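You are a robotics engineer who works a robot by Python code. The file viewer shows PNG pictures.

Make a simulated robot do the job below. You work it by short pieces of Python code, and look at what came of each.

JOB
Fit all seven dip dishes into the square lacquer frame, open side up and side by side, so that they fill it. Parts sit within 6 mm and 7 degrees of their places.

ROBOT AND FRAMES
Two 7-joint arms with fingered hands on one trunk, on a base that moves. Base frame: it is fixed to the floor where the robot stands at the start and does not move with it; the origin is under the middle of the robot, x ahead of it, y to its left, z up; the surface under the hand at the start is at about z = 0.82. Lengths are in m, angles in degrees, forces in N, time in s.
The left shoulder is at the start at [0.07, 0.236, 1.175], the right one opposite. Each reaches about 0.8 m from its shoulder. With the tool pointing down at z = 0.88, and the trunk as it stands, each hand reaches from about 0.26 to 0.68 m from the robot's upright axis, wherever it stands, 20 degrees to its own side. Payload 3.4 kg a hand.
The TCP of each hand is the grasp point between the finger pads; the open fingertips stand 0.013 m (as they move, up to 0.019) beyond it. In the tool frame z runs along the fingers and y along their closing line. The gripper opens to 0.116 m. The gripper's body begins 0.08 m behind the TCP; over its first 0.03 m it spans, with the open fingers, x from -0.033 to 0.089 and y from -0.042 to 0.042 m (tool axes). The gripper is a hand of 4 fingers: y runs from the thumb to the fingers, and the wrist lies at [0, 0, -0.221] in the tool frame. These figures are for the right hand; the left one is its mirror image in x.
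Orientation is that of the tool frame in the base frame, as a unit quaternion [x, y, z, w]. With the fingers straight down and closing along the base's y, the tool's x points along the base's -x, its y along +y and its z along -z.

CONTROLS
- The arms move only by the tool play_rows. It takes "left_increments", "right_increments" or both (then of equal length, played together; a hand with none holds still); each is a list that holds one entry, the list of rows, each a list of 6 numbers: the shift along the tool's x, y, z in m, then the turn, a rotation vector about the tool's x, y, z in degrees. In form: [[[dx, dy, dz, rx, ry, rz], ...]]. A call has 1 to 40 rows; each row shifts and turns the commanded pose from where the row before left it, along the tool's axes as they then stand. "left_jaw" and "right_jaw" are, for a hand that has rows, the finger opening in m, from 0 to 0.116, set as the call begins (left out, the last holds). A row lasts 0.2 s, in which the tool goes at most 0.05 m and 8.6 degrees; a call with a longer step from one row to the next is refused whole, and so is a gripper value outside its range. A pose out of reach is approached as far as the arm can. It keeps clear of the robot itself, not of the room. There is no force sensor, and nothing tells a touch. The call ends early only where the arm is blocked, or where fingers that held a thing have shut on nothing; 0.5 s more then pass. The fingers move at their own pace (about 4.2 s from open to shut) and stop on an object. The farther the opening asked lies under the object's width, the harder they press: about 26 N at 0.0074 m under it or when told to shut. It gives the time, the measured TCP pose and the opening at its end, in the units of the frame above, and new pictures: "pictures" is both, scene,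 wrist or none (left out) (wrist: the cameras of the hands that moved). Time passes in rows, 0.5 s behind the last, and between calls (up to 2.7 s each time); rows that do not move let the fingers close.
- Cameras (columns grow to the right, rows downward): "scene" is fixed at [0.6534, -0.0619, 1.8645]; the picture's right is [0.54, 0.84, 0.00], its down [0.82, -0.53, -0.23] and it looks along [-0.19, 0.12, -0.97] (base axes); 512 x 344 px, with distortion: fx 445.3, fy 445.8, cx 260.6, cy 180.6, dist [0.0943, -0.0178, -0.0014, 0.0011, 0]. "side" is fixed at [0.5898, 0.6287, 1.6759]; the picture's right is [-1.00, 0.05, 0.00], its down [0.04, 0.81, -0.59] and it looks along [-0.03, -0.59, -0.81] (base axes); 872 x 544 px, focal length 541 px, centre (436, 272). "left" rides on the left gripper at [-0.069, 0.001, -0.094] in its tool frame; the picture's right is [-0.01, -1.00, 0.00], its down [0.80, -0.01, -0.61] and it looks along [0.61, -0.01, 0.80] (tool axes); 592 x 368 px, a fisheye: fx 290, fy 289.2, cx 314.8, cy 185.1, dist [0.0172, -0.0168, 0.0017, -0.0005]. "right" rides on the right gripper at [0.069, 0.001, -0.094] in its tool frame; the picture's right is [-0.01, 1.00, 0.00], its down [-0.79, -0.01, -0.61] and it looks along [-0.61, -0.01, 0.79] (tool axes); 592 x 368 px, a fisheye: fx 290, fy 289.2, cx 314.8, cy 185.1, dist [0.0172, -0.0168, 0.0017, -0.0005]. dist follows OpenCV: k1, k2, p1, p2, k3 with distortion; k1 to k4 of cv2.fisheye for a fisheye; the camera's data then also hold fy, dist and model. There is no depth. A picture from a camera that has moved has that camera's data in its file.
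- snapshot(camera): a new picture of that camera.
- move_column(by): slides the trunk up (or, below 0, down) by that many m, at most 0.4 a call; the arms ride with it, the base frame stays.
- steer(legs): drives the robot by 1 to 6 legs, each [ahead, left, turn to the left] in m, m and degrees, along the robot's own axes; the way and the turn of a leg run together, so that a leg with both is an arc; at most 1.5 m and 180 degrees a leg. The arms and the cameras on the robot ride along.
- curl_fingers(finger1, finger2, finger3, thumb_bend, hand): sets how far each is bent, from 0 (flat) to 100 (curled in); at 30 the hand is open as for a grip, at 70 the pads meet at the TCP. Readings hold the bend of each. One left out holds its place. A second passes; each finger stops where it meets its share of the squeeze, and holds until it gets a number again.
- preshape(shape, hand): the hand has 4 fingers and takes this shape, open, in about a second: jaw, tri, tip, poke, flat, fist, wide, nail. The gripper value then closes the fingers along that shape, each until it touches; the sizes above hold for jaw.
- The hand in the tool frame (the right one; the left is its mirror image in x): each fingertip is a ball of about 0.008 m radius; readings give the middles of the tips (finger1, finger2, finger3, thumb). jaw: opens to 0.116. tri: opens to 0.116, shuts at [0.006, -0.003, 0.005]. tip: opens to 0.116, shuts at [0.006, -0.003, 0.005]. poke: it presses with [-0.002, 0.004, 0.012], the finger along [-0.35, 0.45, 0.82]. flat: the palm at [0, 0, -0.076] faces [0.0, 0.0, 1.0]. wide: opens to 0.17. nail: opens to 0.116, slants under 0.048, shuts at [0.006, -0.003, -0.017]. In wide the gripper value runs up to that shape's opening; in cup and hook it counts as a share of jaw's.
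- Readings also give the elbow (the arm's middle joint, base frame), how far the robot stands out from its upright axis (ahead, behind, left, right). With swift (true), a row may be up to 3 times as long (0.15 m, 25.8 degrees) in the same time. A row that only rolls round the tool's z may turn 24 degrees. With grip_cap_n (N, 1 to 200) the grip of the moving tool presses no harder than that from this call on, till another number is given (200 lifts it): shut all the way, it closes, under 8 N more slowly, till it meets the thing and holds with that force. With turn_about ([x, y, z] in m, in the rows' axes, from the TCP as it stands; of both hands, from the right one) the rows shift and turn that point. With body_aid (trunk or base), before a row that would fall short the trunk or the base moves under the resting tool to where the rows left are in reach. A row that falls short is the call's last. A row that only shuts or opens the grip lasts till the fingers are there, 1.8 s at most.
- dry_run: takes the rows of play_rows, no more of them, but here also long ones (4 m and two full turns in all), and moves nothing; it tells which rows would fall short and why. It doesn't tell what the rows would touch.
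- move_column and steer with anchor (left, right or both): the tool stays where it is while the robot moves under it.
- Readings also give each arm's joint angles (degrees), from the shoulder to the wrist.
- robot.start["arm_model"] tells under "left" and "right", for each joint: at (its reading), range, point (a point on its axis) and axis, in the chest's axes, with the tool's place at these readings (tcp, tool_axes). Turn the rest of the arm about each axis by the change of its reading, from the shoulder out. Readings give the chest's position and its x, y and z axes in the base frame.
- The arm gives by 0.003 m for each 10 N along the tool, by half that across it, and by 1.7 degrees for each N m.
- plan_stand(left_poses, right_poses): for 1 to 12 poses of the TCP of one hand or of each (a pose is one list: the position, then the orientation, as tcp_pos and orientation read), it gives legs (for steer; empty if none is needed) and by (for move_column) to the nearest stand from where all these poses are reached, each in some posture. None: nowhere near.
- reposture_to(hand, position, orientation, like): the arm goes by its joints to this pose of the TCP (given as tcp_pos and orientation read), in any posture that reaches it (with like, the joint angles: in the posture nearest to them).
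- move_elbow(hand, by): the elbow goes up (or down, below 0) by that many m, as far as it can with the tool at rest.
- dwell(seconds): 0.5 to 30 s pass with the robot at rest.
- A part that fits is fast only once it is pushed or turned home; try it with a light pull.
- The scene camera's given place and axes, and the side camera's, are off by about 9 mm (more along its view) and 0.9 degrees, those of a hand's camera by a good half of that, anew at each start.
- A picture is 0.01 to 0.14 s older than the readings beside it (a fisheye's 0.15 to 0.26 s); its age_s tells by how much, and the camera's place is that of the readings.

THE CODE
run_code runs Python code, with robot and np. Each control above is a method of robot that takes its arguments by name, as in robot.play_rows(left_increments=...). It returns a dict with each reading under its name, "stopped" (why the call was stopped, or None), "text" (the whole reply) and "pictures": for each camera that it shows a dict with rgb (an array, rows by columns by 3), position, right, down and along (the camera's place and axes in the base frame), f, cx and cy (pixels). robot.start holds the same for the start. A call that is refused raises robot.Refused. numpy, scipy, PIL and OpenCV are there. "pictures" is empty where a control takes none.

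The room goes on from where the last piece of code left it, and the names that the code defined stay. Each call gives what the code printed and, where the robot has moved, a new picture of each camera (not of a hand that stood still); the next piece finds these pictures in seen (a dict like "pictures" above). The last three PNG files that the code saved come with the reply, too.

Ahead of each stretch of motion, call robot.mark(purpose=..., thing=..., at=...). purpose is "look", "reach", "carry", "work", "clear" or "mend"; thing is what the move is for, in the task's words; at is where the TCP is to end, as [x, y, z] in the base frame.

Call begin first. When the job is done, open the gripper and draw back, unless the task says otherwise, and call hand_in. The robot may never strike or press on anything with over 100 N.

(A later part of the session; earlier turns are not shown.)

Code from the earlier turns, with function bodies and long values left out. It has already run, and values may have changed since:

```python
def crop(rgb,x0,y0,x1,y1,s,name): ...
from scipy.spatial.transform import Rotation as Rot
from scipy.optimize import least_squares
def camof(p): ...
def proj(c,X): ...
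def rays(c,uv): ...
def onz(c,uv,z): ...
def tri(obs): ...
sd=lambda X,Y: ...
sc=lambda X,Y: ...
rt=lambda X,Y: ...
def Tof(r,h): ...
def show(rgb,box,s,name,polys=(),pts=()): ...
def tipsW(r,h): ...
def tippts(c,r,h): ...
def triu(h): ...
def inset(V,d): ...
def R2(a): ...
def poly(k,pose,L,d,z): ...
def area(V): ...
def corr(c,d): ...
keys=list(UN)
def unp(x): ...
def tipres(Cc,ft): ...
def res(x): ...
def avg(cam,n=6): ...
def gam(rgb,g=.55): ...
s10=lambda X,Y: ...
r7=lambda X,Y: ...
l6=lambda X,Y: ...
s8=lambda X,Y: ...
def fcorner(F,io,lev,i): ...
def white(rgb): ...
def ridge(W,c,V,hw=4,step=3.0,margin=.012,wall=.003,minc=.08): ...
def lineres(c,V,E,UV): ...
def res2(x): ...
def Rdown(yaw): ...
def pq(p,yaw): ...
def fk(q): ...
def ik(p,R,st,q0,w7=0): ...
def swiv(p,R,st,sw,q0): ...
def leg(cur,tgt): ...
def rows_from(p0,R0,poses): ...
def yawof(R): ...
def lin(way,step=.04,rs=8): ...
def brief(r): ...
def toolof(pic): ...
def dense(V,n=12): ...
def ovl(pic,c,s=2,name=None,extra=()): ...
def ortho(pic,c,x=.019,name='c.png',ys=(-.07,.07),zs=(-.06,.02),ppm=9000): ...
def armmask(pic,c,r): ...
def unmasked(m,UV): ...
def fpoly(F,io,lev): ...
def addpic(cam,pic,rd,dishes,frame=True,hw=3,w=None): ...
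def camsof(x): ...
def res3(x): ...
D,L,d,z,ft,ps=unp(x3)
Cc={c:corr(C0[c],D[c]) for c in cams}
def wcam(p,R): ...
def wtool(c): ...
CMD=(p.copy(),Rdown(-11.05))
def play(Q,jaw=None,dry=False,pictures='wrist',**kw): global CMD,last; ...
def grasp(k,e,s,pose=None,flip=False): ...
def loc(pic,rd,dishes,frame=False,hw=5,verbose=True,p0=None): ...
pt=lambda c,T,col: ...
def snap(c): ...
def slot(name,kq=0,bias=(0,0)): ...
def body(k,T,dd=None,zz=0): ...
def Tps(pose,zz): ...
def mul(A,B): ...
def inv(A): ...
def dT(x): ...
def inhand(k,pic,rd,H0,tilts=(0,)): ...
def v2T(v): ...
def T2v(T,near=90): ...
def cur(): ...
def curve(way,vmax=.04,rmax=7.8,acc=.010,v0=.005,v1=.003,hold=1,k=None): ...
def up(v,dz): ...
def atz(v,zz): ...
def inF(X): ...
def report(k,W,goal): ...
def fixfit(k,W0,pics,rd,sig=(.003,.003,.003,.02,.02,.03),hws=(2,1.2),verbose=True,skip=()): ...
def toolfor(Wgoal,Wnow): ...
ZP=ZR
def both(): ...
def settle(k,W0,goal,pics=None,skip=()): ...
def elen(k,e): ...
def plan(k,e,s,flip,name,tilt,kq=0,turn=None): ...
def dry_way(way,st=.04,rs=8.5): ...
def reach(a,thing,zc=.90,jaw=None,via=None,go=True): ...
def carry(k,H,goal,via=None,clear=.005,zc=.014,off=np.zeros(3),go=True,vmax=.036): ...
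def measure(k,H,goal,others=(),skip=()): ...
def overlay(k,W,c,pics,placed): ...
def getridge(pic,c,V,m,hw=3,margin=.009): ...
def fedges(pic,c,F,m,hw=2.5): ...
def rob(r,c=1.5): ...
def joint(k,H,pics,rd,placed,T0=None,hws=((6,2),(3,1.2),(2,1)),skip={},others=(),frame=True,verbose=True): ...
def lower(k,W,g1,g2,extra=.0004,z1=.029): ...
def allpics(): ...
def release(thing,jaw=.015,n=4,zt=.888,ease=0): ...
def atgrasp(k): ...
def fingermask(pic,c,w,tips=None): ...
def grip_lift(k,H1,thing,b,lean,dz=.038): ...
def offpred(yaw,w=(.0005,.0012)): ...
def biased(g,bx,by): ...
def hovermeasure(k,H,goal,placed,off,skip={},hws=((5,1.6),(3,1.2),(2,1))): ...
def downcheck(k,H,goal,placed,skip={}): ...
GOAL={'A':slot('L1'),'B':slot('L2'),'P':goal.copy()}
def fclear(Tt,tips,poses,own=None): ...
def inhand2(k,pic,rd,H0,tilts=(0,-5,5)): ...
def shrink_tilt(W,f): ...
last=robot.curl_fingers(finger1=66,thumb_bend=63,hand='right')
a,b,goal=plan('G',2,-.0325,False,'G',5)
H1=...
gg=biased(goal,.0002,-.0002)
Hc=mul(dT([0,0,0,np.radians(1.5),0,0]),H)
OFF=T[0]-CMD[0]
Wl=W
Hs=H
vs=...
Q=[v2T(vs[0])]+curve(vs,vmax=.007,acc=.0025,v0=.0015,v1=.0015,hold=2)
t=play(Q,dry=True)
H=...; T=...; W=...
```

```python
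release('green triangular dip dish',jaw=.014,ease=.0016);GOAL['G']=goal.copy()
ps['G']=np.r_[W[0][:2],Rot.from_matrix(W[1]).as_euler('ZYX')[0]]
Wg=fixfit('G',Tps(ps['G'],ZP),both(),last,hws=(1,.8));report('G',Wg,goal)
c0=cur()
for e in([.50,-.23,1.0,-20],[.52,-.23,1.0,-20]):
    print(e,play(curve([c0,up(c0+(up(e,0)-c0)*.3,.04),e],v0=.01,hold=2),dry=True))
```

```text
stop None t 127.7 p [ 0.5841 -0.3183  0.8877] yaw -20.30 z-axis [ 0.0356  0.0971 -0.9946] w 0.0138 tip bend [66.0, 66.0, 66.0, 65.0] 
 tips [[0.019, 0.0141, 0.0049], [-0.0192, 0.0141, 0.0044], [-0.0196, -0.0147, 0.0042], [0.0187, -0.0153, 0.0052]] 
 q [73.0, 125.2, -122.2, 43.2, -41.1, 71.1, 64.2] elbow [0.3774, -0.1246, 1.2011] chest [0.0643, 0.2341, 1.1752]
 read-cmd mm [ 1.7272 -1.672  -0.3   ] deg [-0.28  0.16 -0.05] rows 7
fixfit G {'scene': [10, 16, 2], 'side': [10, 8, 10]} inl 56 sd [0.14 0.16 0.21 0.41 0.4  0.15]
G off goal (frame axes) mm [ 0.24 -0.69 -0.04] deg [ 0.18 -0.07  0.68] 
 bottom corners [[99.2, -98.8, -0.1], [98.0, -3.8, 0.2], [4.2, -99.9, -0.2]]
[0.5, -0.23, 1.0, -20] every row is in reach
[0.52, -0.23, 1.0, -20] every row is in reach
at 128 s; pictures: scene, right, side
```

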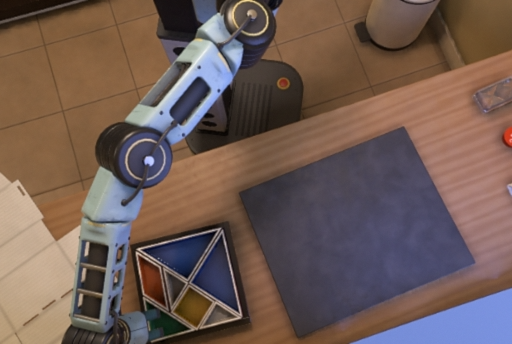

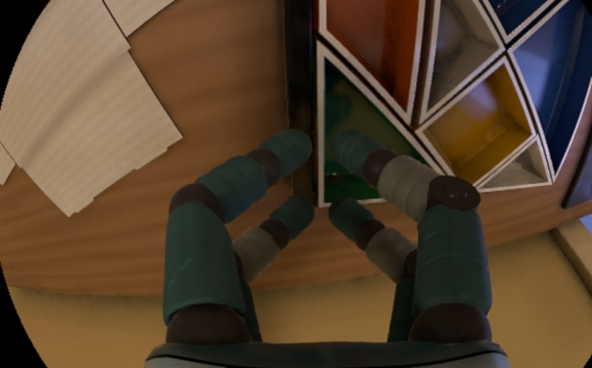

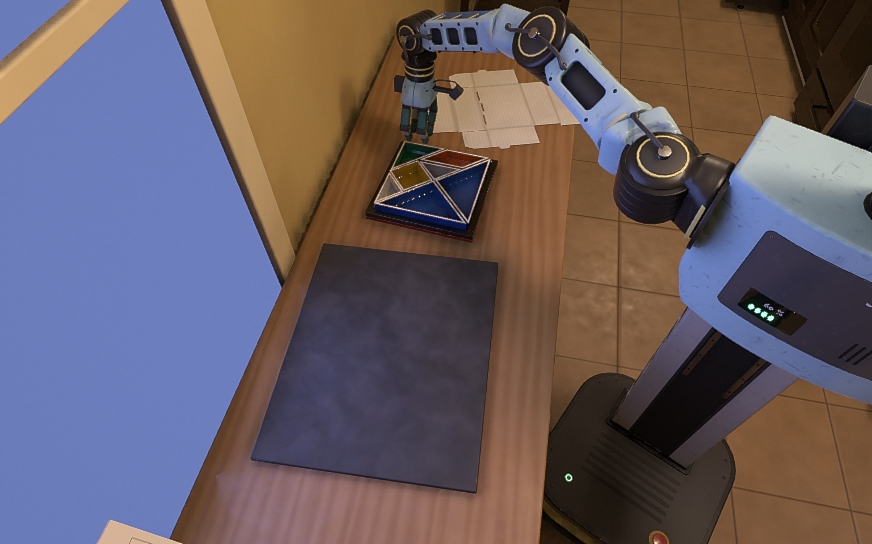

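```python
e=[.50,-.23,1.02,-20]
Q=curve([c0,up(c0+(up(e,0)-c0)*.3,.04),e],vmax=.013,v0=.008,hold=2)
t=play(Q,dry=True);print(t,len(Q))
if t=='every row is in reach':
    robot.mark(purpose='clear',thing='lacquer frame with the dip dishes',at=e[:3])
    play(Q,jaw=.116)
    pics=allpics();ps['G']=np.r_[Wg[0][:2],Rot.from_matrix(Wg[1]).as_euler('ZYX')[0]]
    c=loc(pics['right'],last,list(keys),frame=True,hw=2,p0=(CMD[0]+OFF,CMD[1]))
    m=fingermask(pics['right'],c,0,last['right_fingertips']);ms={cm:armmask(pics[cm],Cc[cm],last) for cm in('scene','side')};ms['right']=m;CC={**Cc,'right':c}
    for k in keys:
        W0=Tps(ps[k],ZP);ob={cm:getridge(pics[cm],CC[cm],body(k,W0),ms[cm],.8,.007) for cm in ms};ob={a_:b_ for a_,b_ in ob.items() if b_}
        Wx=lambda x:(W0[0]+x[:3],Rot.from_rotvec(x[3:]).as_matrix()@W0[1])
        s=least_squares(lambda x:np.r_[x/np.array([.003]*3+[.03]*3),rob(np.concatenate([lineres(CC[cm],body(k,Wx(x)),*o)/.2 for cm,o in ob.items()]))],np.zeros(6),x_scale=.001)
        print({a_:len(b_[0]) for a_,b_ in ob.items()},end=' ');report(k,Wx(s.x),GOAL[k])
    overlay(None,None,c,pics,keys)
```

```text
every row is in reach 17
stop None t 131.3 p [ 0.5011 -0.232   1.0208] yaw -20.04 z-axis [ 0.0036 -0.0027 -1.    ] w 0.1157 tip bend [30.0, 30.0, 30.0, 26.0] 
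 tips [[0.0186, 0.0659, 0.0054], [-0.0188, 0.0659, 0.0045], [-0.0188, -0.0665, 0.0059], [0.0198, -0.0652, 0.0046]] 
 q [-3.2, 146.8, -115.4, 96.5, 20.3, 55.7, 35.9] elbow [0.4171, 0.0202, 1.3906] chest [0.0629, 0.2339, 1.1742]
 read-cmd mm [ 1.1 -2.   0.8] deg [-0.15 -0.21 -0.04] rows 17
loc [ 0.5011 -0.2305  1.0197] yaw -20.21 [ 0.0053 -0.0035 -1.    ] n 473 med 0.37  minus read [ 0.1852 -1.6193 -0.9086]
{'scene': 64, 'side': 56, 'right': 70} A off goal (frame axes) mm [ 0.3  -0.11 -0.13] deg [0.16 0.07 0.24] 
 bottom corners [[0.5, 2.1, -0.3], [96.5, 98.9, -0.3], [-96.3, 98.1, 0.2]]
{'scene': 36, 'side': 54, 'right': 72} B off goal (frame axes) mm [-1.22 -0.44 -0.21] deg [0.38 0.06 0.4 ] 
 bottom corners [[-3.4, 0.2, -0.4], [-100.5, 95.9, 0.5], [-99.2, -96.9, -0.7]]
{'scene': 46, 'side': 32, 'right': 71} G off goal (frame axes) mm [ 0.33 -0.59 -0.07] deg [0.22 0.04 0.71] 
 bottom corners [[99.2, -98.6, -0.2], [98.0, -3.7, 0.1], [4.3, -99.8, -0.1]]
{'scene': 18, 'side': 18, 'right': 40} S off goal (frame axes) mm [-0.3   0.82  0.05] deg [0.55 0.97 0.26] 
 bottom corners [[51.3, 50.8, 0.7], [97.9, 4.6, -0.4], [97.5, 97.4, -0.1]]
{'scene': 20, 'side': 18, 'right': 61} T off goal (frame axes) mm [ 0.19  2.1  -0.  ] deg [0.49 0.73 0.48] 
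 bottom corners [[-0.5, 0.1, 0.1], [-46.5, -46.7, 0.6], [46.3, -45.9, -0.7]]
{'scene': 15, 'side': 4, 'right': 49} Q off goal (frame axes) mm [ 1.56  0.41 -0.44] deg [-0.4   0.37 -0.62] 
 bottom corners [[51.0, -47.7, -0.0], [99.4, -0.3, -0.6], [52.0, 48.1, -0.9], [3.6, 0.7, -0.3]]
{'scene': 20, 'side': 34, 'right': 89} P off goal (frame axes) mm [ 1.08 -0.36  0.1 ] deg [-0.02  0.01  0.28] 
 bottom corners [[-95.2, -99.3, 0.1], [0.6, -98.8, 0.1], [47.4, -51.5, 0.1], [-48.4, -52.0, 0.1]]
at 131 s; pictures: scene, right, side, a.png, b.png
```

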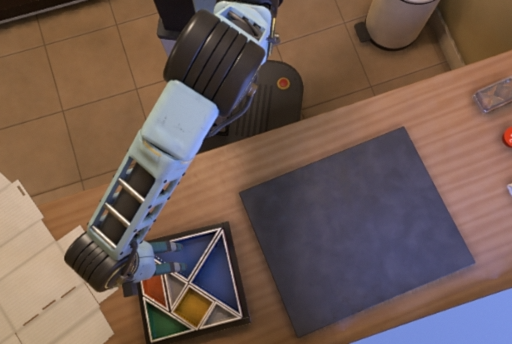

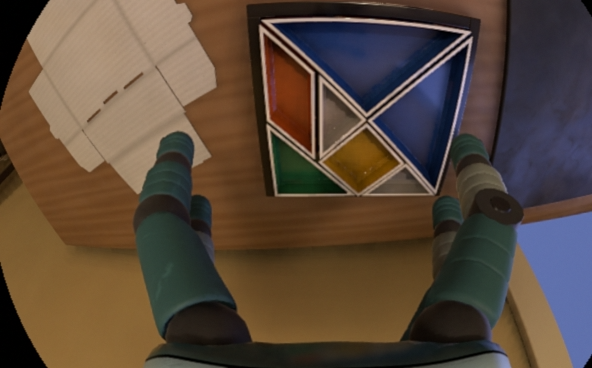

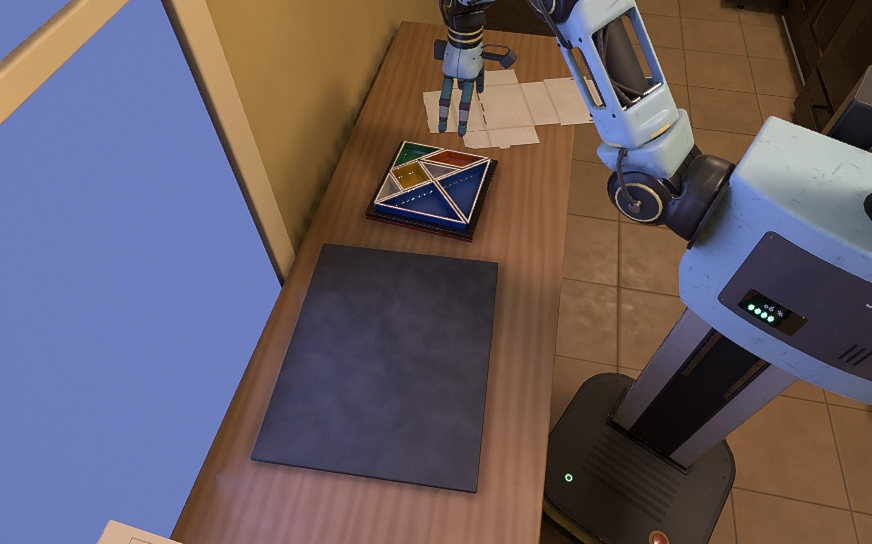

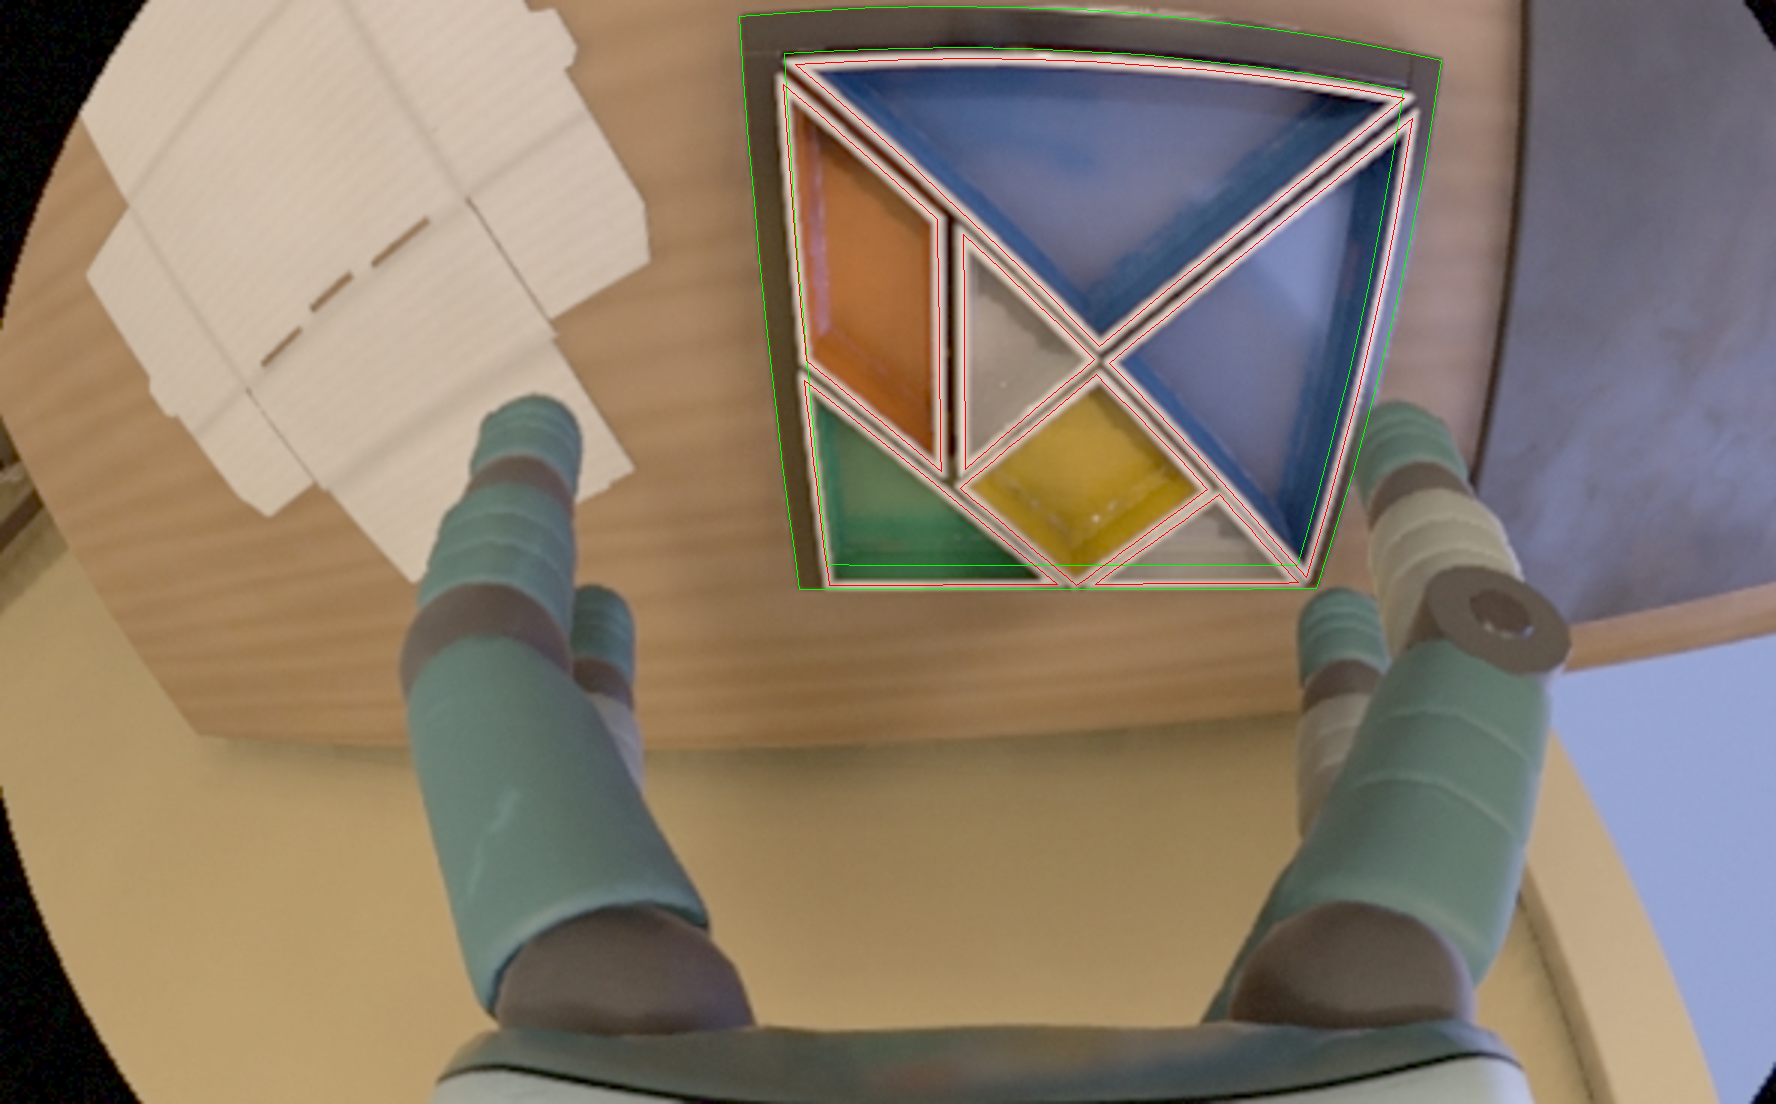

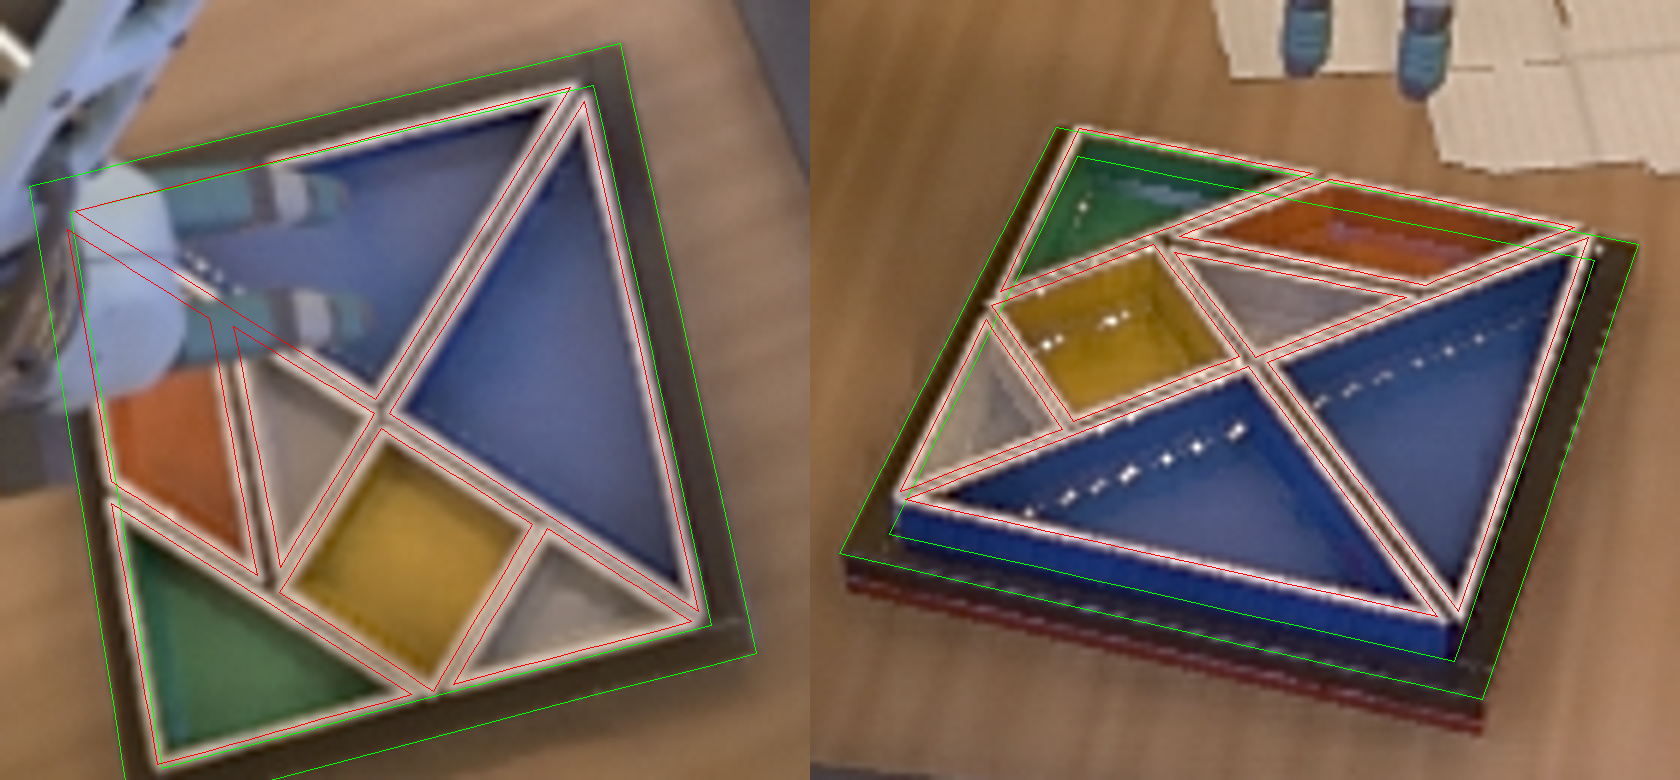

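Request:
hand_in()

```text
Handed in.
```

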